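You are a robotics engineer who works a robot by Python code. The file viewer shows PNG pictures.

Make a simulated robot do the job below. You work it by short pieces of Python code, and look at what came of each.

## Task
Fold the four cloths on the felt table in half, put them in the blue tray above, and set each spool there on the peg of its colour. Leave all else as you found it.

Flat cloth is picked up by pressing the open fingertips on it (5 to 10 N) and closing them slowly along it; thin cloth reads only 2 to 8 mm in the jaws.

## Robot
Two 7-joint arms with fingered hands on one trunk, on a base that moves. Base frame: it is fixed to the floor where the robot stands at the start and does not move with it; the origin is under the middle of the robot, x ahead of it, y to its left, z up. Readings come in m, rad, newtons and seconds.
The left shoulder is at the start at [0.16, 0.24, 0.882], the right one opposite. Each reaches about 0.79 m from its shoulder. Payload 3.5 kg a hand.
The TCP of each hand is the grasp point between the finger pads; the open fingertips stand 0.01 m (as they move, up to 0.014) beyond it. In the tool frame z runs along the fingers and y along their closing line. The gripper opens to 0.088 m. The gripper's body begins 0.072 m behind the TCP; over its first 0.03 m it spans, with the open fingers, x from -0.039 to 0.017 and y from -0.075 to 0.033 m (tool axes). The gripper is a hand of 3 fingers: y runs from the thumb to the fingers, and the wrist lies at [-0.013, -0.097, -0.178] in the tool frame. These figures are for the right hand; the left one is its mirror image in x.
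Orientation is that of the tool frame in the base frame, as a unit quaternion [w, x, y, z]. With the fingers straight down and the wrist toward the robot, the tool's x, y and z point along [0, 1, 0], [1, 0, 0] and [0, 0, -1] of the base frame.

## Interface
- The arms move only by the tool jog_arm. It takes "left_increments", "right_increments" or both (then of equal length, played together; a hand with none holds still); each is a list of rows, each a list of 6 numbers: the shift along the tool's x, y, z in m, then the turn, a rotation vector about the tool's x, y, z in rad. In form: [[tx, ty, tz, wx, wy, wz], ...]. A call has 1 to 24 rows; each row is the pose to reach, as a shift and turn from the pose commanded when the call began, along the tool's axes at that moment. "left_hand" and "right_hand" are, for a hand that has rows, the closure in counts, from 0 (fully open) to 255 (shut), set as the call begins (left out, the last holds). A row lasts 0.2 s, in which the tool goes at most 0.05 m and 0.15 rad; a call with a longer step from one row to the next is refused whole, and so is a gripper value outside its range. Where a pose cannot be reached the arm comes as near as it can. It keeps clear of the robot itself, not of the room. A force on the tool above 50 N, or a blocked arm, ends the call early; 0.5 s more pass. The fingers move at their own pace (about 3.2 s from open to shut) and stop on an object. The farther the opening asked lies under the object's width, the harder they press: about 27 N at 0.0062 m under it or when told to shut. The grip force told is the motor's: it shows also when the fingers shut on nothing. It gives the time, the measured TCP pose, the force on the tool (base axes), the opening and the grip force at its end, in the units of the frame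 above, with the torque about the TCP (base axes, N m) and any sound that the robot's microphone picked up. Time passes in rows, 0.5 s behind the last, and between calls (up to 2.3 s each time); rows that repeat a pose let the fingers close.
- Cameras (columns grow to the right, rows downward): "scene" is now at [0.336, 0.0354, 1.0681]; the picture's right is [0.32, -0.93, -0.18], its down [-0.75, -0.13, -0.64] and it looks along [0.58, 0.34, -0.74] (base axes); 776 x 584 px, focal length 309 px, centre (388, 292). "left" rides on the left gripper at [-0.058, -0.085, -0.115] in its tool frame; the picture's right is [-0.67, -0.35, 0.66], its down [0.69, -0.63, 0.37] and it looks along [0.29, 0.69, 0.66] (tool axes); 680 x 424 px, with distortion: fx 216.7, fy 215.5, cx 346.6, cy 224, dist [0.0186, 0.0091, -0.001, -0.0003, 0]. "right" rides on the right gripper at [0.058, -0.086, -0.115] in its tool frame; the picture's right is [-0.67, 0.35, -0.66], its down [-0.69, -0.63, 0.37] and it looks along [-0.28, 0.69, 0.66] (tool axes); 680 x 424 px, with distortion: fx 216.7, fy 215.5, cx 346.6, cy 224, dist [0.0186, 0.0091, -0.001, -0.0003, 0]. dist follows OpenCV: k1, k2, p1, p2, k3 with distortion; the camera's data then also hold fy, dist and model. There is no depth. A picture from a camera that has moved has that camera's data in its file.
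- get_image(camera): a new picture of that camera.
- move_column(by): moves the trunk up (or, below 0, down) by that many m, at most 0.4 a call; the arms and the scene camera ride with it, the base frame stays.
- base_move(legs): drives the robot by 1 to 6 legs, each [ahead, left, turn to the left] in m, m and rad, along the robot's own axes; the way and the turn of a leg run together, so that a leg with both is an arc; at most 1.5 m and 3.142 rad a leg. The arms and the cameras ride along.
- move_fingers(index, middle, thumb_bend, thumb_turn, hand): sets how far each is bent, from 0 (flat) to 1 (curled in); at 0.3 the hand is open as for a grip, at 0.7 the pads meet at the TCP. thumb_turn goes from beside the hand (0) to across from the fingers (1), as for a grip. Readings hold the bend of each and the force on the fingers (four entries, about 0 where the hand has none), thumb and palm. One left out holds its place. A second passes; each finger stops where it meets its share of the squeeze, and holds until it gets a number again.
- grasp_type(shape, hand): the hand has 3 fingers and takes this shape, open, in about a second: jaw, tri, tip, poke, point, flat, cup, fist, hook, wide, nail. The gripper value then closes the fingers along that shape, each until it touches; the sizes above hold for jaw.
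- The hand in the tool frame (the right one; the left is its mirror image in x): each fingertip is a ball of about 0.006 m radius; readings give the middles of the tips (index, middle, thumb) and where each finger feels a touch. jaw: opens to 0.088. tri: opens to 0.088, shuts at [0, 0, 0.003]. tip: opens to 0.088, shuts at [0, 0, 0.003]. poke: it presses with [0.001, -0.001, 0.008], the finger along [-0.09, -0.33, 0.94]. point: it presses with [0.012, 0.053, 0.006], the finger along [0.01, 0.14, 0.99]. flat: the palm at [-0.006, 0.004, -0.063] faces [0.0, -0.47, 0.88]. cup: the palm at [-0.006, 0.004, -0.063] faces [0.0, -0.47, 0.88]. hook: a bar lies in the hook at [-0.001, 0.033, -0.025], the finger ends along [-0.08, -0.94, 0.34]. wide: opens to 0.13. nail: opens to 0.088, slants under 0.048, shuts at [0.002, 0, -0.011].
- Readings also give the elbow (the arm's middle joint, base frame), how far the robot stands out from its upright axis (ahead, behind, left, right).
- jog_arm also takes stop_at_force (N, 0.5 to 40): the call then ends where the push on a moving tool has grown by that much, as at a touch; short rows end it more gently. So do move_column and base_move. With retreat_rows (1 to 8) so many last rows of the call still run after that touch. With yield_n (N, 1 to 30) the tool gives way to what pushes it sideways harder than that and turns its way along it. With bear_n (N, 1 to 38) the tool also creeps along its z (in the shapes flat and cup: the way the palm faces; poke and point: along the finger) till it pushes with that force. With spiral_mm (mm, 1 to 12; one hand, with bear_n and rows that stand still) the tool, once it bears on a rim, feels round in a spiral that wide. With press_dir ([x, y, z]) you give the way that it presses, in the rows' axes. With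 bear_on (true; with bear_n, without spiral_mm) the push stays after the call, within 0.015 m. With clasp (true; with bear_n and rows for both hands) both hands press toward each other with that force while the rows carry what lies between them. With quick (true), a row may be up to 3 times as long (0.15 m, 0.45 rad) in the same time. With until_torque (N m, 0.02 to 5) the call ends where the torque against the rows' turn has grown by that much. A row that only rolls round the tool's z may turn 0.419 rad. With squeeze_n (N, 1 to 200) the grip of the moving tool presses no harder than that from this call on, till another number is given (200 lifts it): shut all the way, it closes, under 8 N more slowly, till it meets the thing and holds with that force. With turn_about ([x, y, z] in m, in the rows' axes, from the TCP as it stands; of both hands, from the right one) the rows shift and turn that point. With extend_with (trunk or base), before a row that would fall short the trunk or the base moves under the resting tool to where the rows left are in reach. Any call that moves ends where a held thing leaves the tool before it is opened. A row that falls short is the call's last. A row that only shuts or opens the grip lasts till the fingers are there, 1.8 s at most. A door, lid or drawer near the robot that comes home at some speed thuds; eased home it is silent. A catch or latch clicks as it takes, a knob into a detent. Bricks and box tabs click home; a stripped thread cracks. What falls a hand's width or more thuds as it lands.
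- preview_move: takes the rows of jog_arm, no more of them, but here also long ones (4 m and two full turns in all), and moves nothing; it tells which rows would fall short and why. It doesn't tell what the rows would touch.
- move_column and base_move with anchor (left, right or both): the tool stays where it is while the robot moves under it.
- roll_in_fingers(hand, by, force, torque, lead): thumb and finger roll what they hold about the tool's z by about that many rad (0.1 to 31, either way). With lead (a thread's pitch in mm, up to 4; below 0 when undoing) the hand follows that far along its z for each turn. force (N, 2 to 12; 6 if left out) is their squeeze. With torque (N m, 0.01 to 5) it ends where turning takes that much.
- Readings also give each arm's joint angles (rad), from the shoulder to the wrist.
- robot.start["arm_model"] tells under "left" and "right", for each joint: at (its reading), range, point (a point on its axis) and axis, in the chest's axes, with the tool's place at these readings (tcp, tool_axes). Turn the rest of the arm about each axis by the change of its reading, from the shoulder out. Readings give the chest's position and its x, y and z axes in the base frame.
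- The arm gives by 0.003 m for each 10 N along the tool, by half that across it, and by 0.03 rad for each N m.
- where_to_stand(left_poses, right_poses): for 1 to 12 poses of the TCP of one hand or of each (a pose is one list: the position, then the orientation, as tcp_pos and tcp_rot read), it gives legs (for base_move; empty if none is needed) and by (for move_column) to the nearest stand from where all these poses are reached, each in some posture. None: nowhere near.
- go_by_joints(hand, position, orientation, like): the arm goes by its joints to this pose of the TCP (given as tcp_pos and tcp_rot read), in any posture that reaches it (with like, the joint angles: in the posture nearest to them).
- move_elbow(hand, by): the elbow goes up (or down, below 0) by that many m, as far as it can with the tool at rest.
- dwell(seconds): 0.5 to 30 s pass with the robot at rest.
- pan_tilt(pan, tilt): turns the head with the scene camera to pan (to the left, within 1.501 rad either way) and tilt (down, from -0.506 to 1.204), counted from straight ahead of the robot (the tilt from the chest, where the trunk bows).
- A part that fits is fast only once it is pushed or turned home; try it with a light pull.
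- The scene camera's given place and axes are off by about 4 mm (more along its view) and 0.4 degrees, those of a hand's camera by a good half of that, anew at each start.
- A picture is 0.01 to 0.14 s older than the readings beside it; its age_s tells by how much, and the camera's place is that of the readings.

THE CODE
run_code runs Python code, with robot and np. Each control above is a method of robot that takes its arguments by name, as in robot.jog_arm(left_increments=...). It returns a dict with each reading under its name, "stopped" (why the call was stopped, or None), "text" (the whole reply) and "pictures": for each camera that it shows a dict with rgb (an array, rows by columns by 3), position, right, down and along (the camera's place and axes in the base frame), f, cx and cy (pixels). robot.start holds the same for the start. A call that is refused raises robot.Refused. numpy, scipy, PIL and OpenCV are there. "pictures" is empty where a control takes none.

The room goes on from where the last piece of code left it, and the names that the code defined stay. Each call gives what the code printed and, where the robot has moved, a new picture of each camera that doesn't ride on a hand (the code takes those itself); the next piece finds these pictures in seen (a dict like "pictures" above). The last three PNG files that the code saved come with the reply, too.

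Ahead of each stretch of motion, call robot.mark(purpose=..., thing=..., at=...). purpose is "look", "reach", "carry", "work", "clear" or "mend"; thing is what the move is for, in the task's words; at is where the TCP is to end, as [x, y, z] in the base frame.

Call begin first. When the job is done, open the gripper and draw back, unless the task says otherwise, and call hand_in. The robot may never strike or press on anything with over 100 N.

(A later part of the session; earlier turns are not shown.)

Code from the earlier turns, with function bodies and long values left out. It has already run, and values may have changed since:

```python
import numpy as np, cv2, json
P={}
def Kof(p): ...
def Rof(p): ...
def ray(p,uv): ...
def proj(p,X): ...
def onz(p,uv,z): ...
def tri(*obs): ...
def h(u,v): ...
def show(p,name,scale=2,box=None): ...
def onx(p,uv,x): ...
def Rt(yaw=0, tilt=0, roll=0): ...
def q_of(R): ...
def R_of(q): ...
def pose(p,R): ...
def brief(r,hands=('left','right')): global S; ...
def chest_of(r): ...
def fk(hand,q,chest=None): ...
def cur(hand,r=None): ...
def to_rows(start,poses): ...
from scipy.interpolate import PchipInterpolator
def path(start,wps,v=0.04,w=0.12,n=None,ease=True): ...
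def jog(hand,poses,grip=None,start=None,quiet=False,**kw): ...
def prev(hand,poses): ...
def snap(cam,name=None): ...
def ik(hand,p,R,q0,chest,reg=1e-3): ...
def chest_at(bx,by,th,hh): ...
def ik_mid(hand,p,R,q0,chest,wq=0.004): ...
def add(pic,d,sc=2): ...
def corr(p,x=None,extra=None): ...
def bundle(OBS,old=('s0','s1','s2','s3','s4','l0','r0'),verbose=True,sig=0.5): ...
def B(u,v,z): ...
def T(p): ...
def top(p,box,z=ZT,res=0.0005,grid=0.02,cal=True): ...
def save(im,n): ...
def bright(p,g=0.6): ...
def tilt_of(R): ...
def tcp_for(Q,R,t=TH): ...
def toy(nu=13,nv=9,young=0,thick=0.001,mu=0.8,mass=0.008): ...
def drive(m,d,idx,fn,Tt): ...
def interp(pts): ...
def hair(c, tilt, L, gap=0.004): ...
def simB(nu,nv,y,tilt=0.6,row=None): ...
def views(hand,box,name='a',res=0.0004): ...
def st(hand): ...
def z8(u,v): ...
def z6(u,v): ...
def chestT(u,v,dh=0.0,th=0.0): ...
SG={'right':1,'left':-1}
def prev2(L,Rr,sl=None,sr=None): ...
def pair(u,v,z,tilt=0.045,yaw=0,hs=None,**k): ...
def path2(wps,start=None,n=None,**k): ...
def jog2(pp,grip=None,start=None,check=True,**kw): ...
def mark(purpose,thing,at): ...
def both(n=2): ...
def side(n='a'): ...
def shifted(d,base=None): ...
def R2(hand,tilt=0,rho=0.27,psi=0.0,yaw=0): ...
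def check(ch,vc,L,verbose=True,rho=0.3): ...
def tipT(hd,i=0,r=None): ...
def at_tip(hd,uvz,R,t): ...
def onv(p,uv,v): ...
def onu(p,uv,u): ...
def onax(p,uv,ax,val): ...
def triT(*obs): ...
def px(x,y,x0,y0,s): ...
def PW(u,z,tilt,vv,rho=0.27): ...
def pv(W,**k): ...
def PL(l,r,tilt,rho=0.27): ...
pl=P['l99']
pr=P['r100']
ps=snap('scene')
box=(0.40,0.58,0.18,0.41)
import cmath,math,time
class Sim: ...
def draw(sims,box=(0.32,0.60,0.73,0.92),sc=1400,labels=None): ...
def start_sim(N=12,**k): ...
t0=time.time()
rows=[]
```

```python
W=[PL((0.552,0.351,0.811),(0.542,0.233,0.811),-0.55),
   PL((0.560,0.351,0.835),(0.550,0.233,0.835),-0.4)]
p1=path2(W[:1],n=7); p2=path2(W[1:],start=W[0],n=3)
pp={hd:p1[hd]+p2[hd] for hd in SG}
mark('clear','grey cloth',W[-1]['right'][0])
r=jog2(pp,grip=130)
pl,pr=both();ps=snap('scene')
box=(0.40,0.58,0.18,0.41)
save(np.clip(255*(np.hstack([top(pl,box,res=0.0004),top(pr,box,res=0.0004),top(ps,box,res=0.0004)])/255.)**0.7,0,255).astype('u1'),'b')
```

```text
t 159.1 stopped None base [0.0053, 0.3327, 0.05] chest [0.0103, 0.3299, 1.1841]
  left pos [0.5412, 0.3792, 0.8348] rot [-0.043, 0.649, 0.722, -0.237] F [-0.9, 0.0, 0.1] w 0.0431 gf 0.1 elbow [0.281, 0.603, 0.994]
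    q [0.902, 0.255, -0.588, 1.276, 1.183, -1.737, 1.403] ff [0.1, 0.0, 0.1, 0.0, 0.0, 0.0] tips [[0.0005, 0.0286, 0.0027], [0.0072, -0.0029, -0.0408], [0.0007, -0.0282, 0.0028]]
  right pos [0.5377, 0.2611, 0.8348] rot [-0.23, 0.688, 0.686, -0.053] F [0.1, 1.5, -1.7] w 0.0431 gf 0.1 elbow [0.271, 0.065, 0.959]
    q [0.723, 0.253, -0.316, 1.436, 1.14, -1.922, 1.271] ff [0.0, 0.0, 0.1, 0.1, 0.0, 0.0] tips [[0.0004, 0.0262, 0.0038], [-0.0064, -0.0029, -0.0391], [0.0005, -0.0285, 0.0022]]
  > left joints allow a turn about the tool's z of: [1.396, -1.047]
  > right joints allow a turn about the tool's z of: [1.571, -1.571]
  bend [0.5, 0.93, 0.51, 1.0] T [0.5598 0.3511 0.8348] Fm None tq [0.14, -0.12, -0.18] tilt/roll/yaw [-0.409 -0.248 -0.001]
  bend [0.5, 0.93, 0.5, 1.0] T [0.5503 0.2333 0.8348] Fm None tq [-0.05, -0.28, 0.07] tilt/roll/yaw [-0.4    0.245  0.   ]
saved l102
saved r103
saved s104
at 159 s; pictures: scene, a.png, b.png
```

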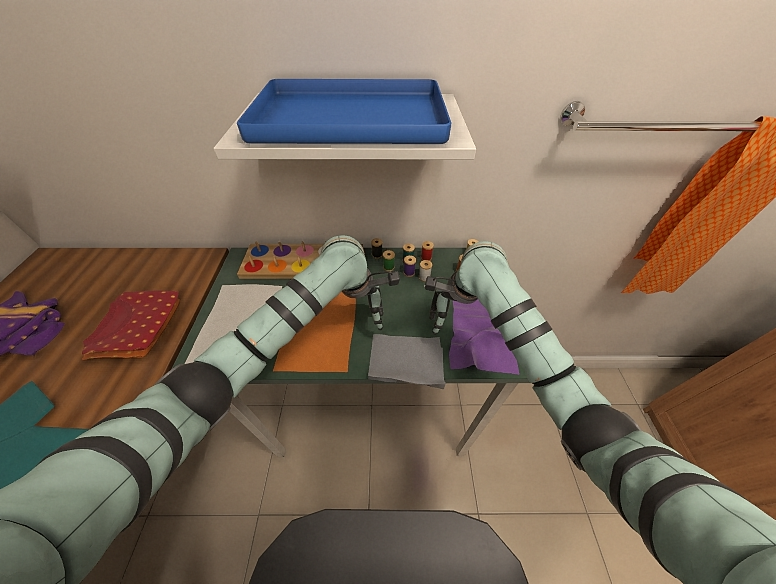

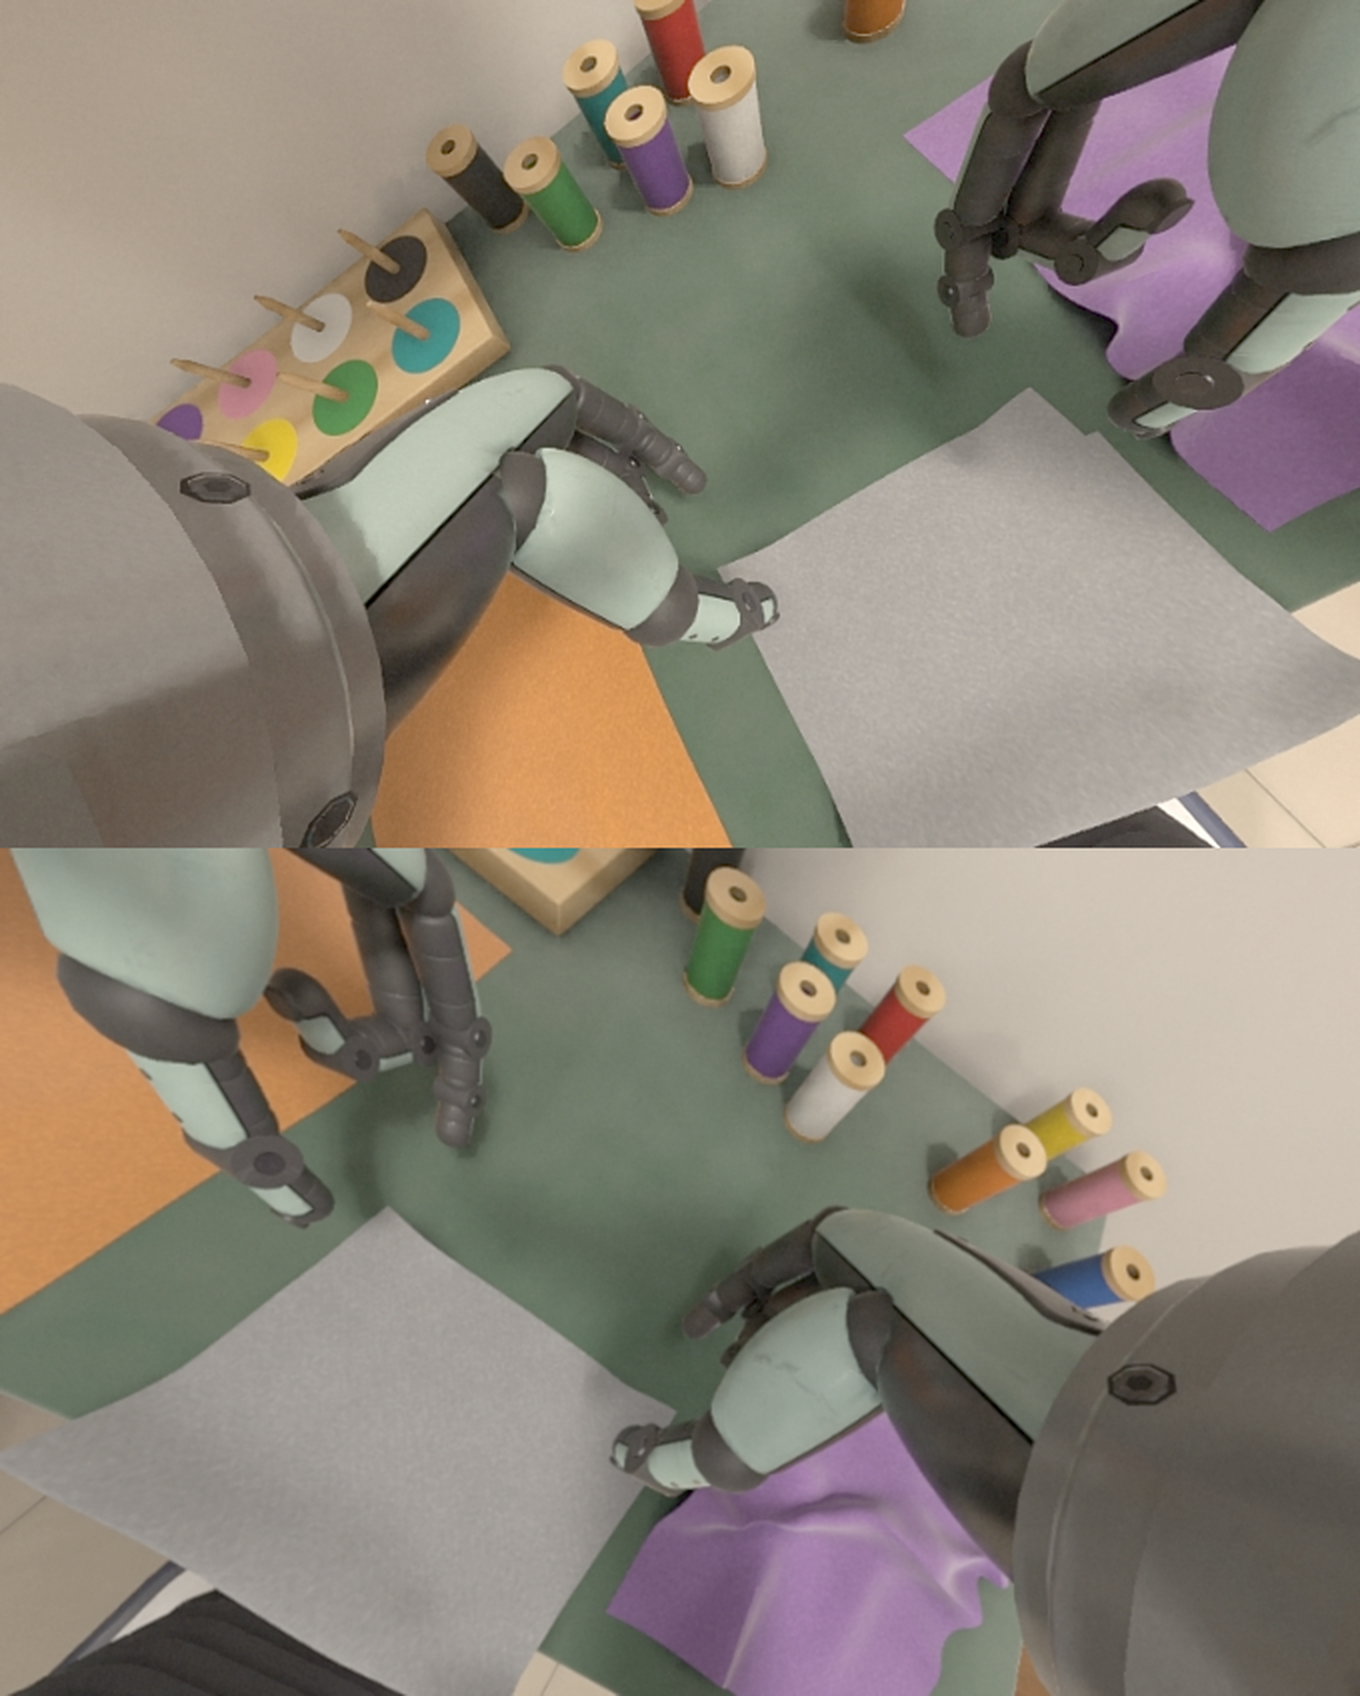

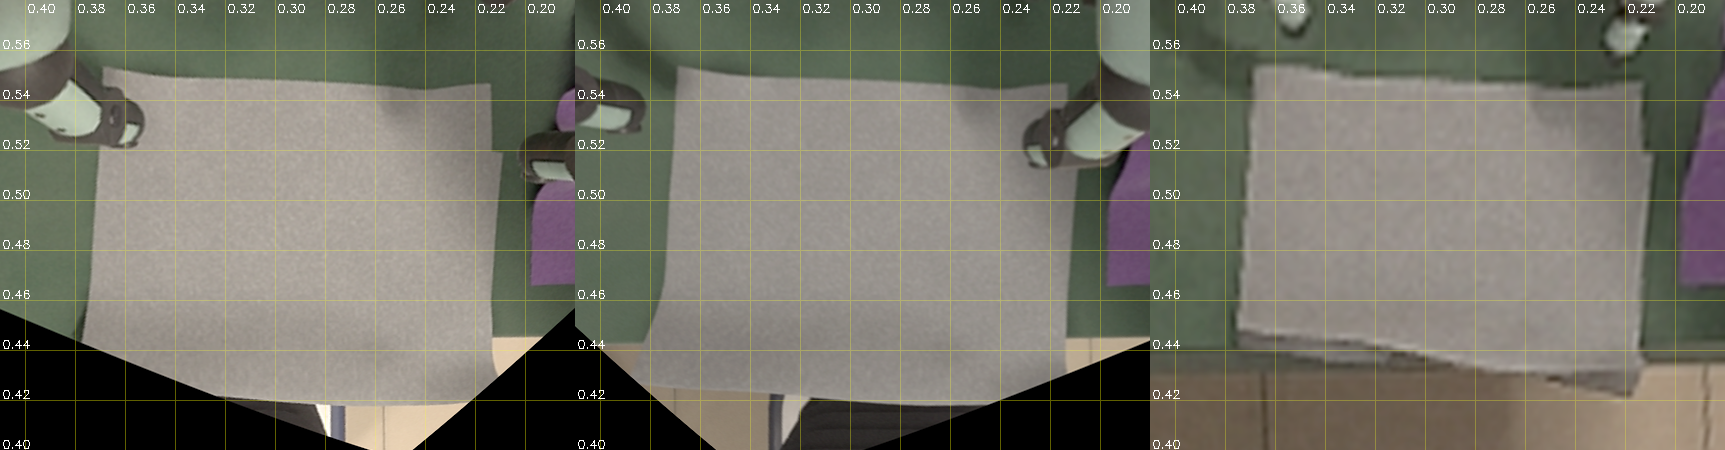

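```python
W=[PL((0.49,0.353,0.842),(0.48,0.234,0.840),0.05),
   PL((0.438,0.354,0.818),(0.428,0.235,0.813),0.45),
   PL((0.4395,0.354,0.794),(0.429,0.235,0.788),0.55)]
pp=path2(W,n=13)
mark('reach','grey cloth',W[-1]['right'][0])
r=jog2(pp)
for hd in SG: print(hd,tipT(hd,0),tipT(hd,2))
pl,pr=both()
show(np.hstack([bright(pl)[100:240,430:600],bright(pr)[100:240,80:250]]),'b',5)
```

```text
t 162.1 stopped None base [0.0053, 0.3327, 0.05] chest [0.0077, 0.33, 1.1842]
  left pos [0.4209, 0.3749, 0.7938] rot [0.279, 0.682, 0.668, 0.107] F [-0.7, -2.7, 0.3] w 0.0431 gf 0.1 elbow [0.115, 0.68, 0.909]
    q [0.318, 0.456, -1.068, 1.902, -0.426, -1.187, 1.888] ff [0.1, 0.0, 0.0, 0.1, 0.0, 0.0] tips [[0.0005, 0.0286, 0.0027], [0.0072, -0.0029, -0.0408], [0.0007, -0.0282, 0.0028]]
  right pos [0.4162, 0.2561, 0.7874] rot [0.09, 0.629, 0.718, 0.284] F [1.4, 2.8, -0.6] w 0.0431 gf 0.0 elbow [0.033, -0.002, 0.895]
    q [-0.077, 0.367, -0.632, 1.99, -0.449, -0.696, 1.311] ff [0.0, 0.0, 0.0, 0.0, 0.0, 0.0] tips [[0.0004, 0.0262, 0.0038], [-0.0064, -0.0029, -0.0391], [0.0005, -0.0285, 0.0022]]
  > left joints allow a turn about the tool's z of: [3.665, -0.873]
  > right joints allow a turn about the tool's z of: [0.524, -4.189]
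  bend [0.5, 0.93, 0.51, 1.0] T [0.4395 0.353  0.7938] Fm None tq [0.33, -0.03, 0.49] tilt/roll/yaw [ 0.551 -0.229  0.005]
  bend [0.5, 0.93, 0.5, 1.0] T [0.4287 0.2346 0.7874] Fm None tq [0.03, -0.14, 0.03] tilt/roll/yaw [0.548 0.23  0.004]
right [0.4529 0.2361 0.798 ] [0.4054 0.2355 0.7709]
left [0.4653 0.3528 0.8064] [0.4169 0.3528 0.7766]
saved l105
saved r106
at 162 s; pictures: scene, a.png, b.png
```

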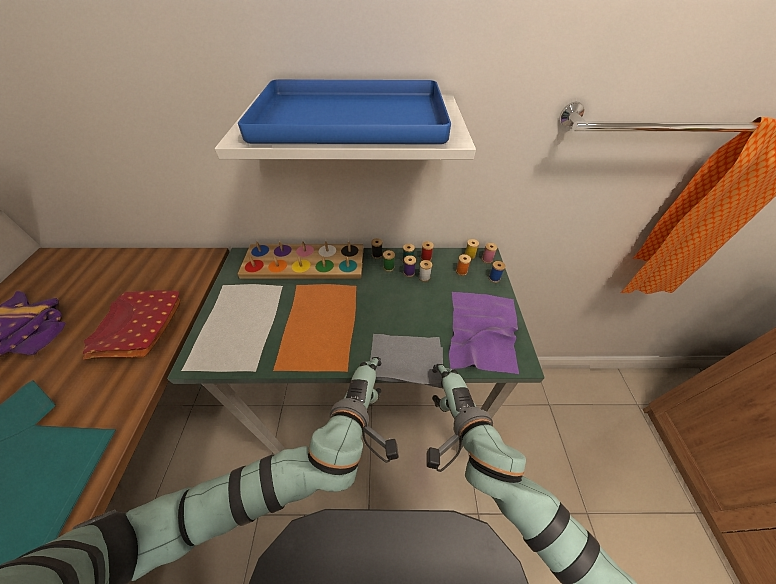

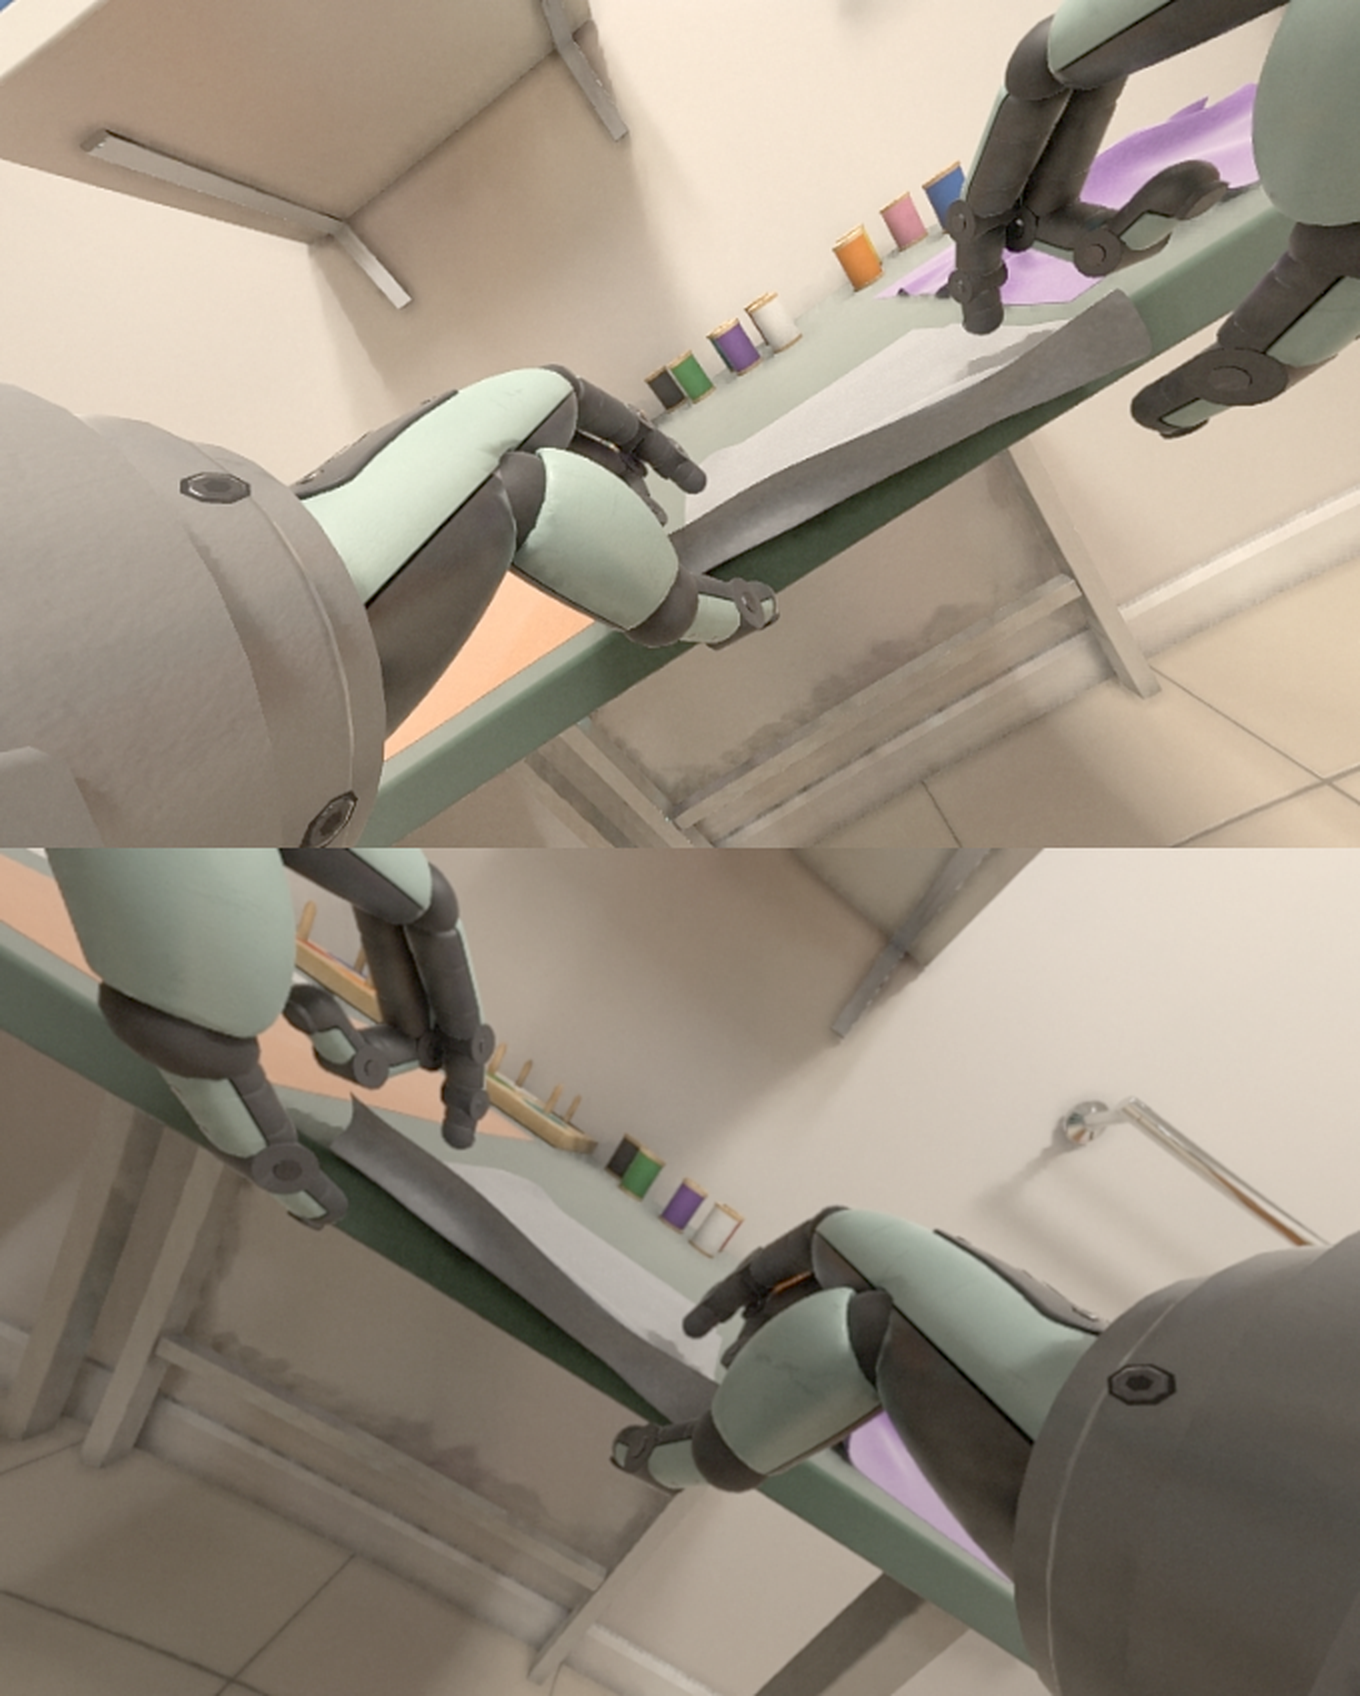

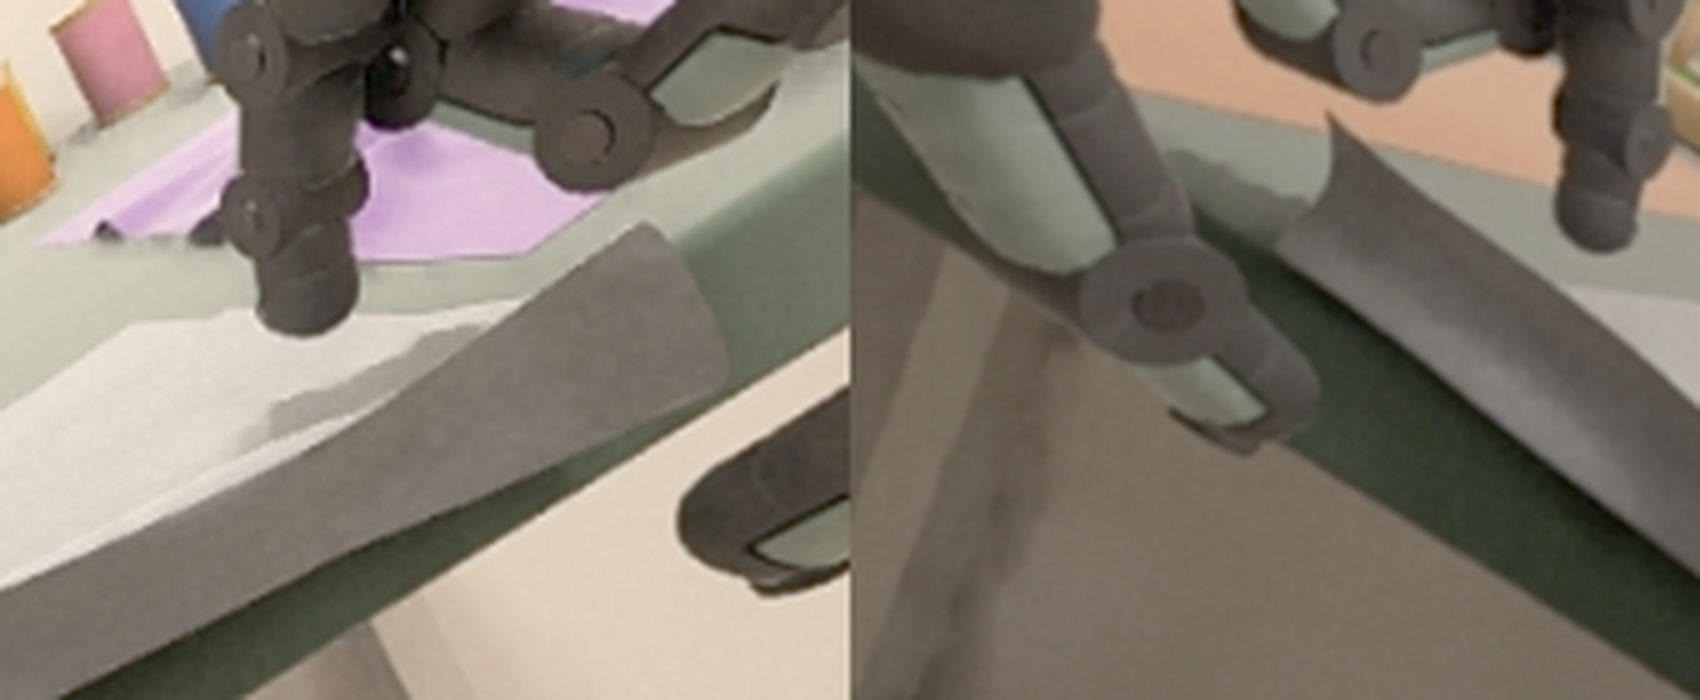

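```python
for a in [(645,220),(690,275),(722,340),(725,385)]: print('R',onax(pl,px(*a,430,100,5),1,0.214))
for a in [(1328,108),(1332,165),(1305,215),(1277,245)]: print('L',onax(pr,px(a[0]-850,a[1],80,100,5),1,0.373))
# crest line at the hands: cut the plane of one camera's crest line with the other's ray
def crest(pa,a,b,pb,c):
    A=corr(pa);Bc=corr(pb);n=np.cross(ray(A,a),ray(A,b));d=ray(Bc,c);o=np.array(Bc['position'])
    return np.round(T(o+d*((np.array(A['position'])-o)@n)/(d@n)),4)
ov=[]
for p in (pl,pr):
    im=cv2.resize(bright(p),None,fx=4,fy=4,interpolation=cv2.INTER_CUBIC)
    for hd in SG:
        P0,R=cur(hd)
        q=proj(corr(p),[P0+R@np.array([0,y,0.0035]) for y in (-0.028,0,0.028)])*4+1.5
        cv2.line(im,tuple(q[0].astype(int)),tuple(q[2].astype(int)),(255,0,0),1);cv2.circle(im,tuple(q[1].astype(int)),4,(255,0,0),-1)
    ov.append(im)
save(np.vstack([ov[0][480:1320,1250:2450],ov[1][380:1300,500:1700]]),'a')
```

```text
R [0.4299 0.214  0.791 ]
R [0.4274 0.214  0.7834]
R [0.4267 0.214  0.7745]
R [0.4283 0.214  0.7682]
L [0.4387 0.373  0.8037]
L [0.4427 0.373  0.7961]
L [0.4418 0.373  0.7882]
L [0.4396 0.373  0.7833]
at 162 s; pictures: a.png
```

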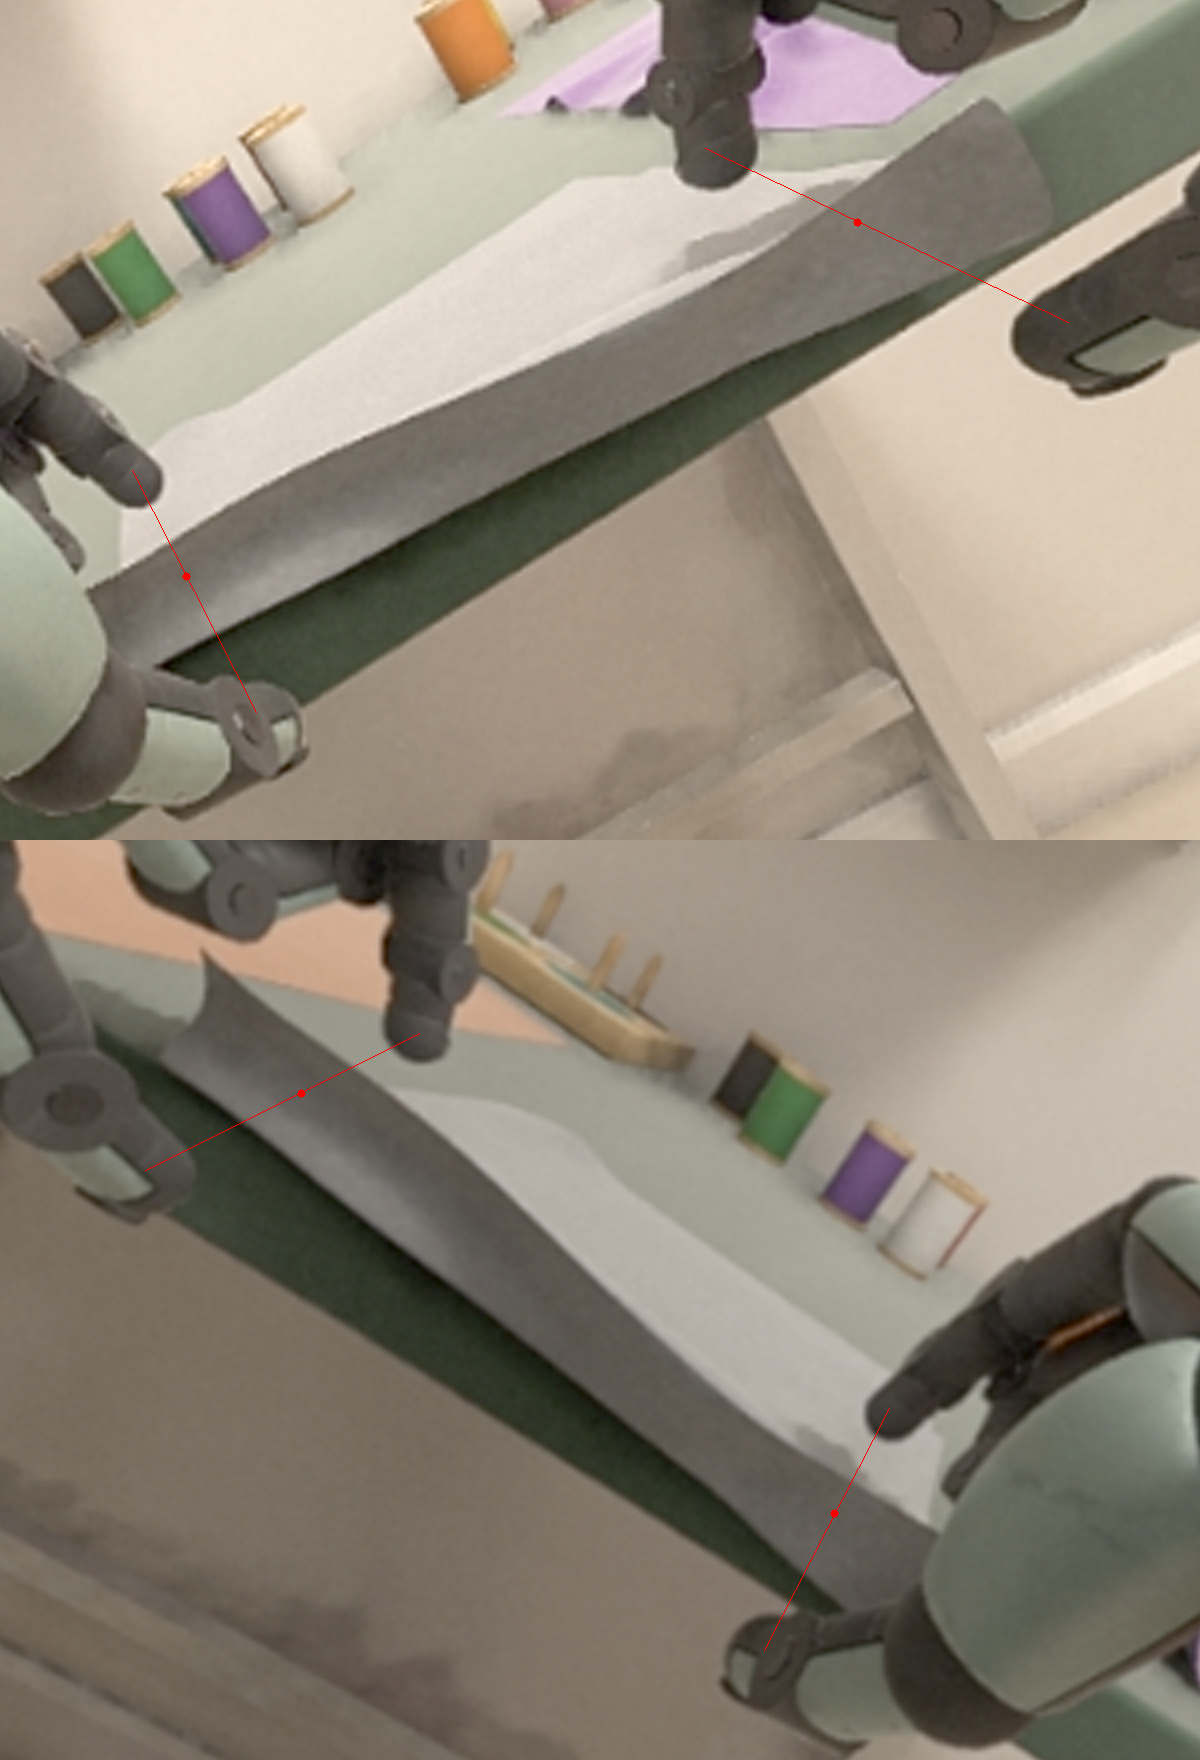

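```python
W=[PL((0.440,0.354,0.7935),(0.431,0.235,0.7840),0.55)]
pp=path2(W,n=2)
for hd in SG: pp[hd]+=[pp[hd][-1]]*11
mark('reach','grey cloth',W[-1]['right'][0])
r=jog2(pp,grip=255,squeeze_n=7)
for hd in SG: print(hd,tipT(hd,0),tipT(hd,2))
pl,pr=both()
show(np.hstack([bright(pl)[100:240,430:600],bright(pr)[100:240,80:250]]),'b',5)
```

```text
t 165.2 stopped None base [0.0053, 0.3327, 0.05] chest [0.0078, 0.3299, 1.1842]
  left pos [0.4213, 0.3763, 0.7935] rot [0.279, 0.685, 0.665, 0.106] F [-0.5, -2.6, 1.7] w 0.0 gf 7.1 elbow [0.116, 0.683, 0.911]
    q [0.321, 0.466, -1.068, 1.906, -0.419, -1.176, 1.885] ff [0.0, 0.1, 0.0, 0.0, 0.1, 0.0] tips [[-0.0015, 0.0047, 0.004], [0.0065, -0.0025, -0.0462], [0.0009, -0.0054, 0.0042]]
  right pos [0.4184, 0.2569, 0.7843] rot [0.09, 0.633, 0.715, 0.284] F [-0.2, 3.0, 0.8] w 0.0 gf 7.0 elbow [0.033, 0.002, 0.894]
    q [-0.075, 0.353, -0.628, 1.972, -0.463, -0.691, 1.316] ff [0.1, 0.0, 0.0, 0.1, 0.1, 0.1] tips [[0.0023, 0.0042, 0.0043], [-0.0079, -0.0026, -0.042], [0.0006, -0.0051, 0.0031]]
  > left joints allow a turn about the tool's z of: [3.665, -1.047]
  > right joints allow a turn about the tool's z of: [0.524, -4.363]
  bend [0.65, 0.98, 0.7, 1.0] T [0.4399 0.3543 0.7935] Fm [-0.57, -2.66, 1.44] tq [0.34, 0.07, 0.26] tilt/roll/yaw [ 0.55  -0.228 -0.005]
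  bend [0.7, 0.95, 0.7, 1.0] T [0.431  0.2352 0.7843] Fm [0.07, 3.24, 0.29] tq [-0.03, -0.04, -0.18] tilt/roll/yaw [ 0.547  0.233 -0.007]
right [0.4364 0.2386 0.7835] [0.4281 0.2367 0.7792]
left [0.4457 0.3518 0.793 ] [0.4376 0.3541 0.787 ]
saved l107
saved r108
at 165 s; pictures: scene, a.png, b.png
```

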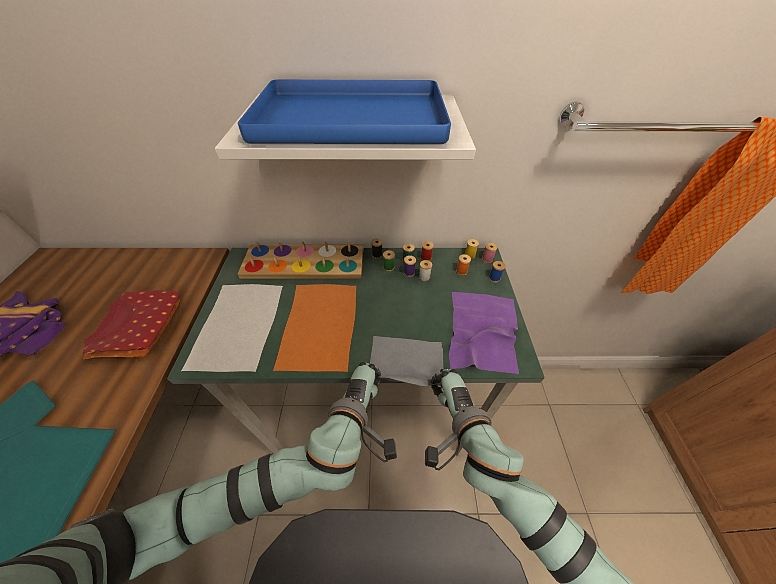

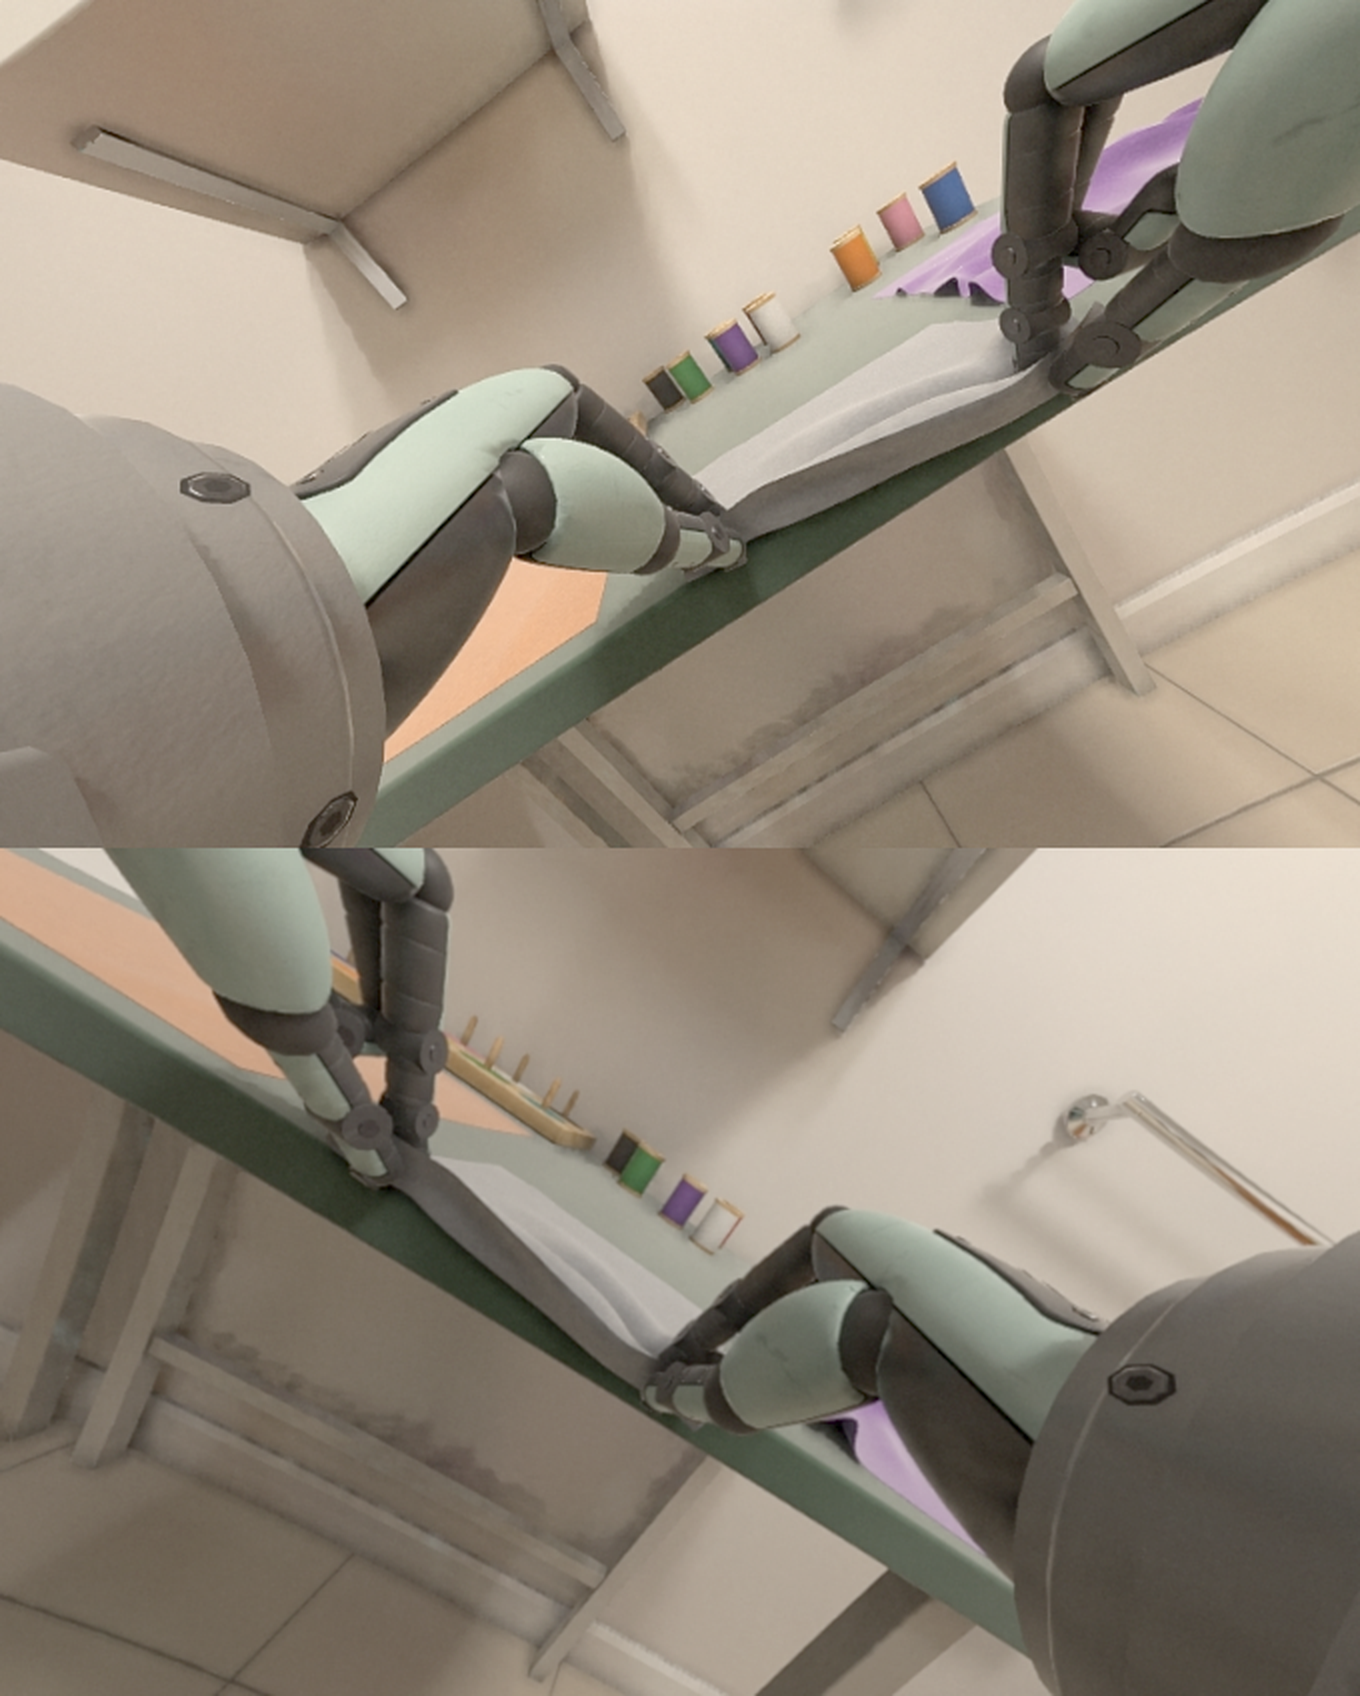

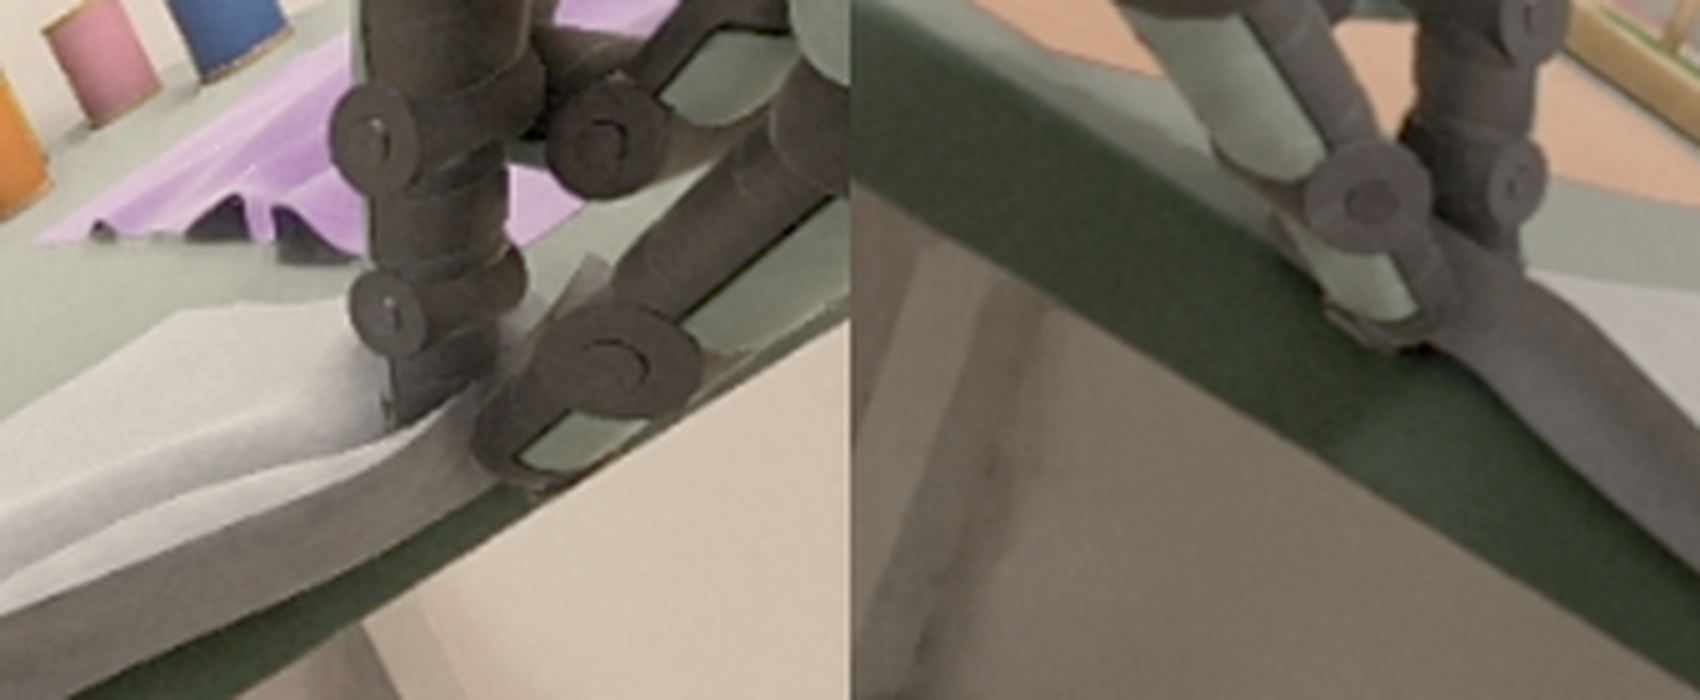

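```python
W=[PL((0.446,0.355,0.85),(0.442,0.235,0.847),0.52),PL((0.485,0.358,0.97),(0.485,0.237,0.97),0.45)]
pp=path2(W,n=9)
mark('carry','grey cloth',B(0.70,0.343,1.21))
r=jog2(pp)
pl,pr=both()
```

```text
t 168.4 stopped None base [0.0053, 0.3327, 0.05] chest [0.009, 0.3299, 1.1842]
  left pos [0.4664, 0.3835, 0.9698] rot [0.251, 0.687, 0.679, 0.069] F [-0.6, -2.0, 0.1] w 0.0 gf 6.8 elbow [0.189, 0.653, 0.93]
    q [0.536, 0.365, -0.702, 2.241, 0.353, -1.696, 1.539] ff [0.0, 0.0, 0.0, 0.0, 0.1, 0.0] tips [[-0.0015, 0.0047, 0.004], [0.0069, -0.0022, -0.049], [-0.0006, -0.0063, 0.004]]
  right pos [0.472, 0.2623, 0.9701] rot [0.056, 0.642, 0.723, 0.251] F [1.8, 2.8, -2.8] w 0.0 gf 7.5 elbow [0.162, 0.026, 0.903]
    q [0.326, 0.304, -0.429, 2.325, 0.421, -1.58, 1.178] ff [0.0, 0.0, 0.0, 0.0, 0.1, 0.1] tips [[0.0023, 0.0042, 0.0043], [-0.0063, -0.0018, -0.0491], [0.0006, -0.0051, 0.0031]]
  > left joints allow a turn about the tool's z of: [1.396, -0.698]
  > right joints allow a turn about the tool's z of: [0.524, -5.585]
  bend [0.66, 1.0, 0.7, 1.0] T [0.4853 0.3592 0.9698] Fm None tq [0.24, -0.01, 0.23] tilt/roll/yaw [ 0.454 -0.248  0.002]
  bend [0.69, 1.0, 0.7, 1.0] T [0.4848 0.2379 0.9701] Fm None tq [-0.03, -0.32, -0.15] tilt/roll/yaw [0.449 0.243 0.005]
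saved l109
saved r110
at 169 s; pictures: scene, a.png
```

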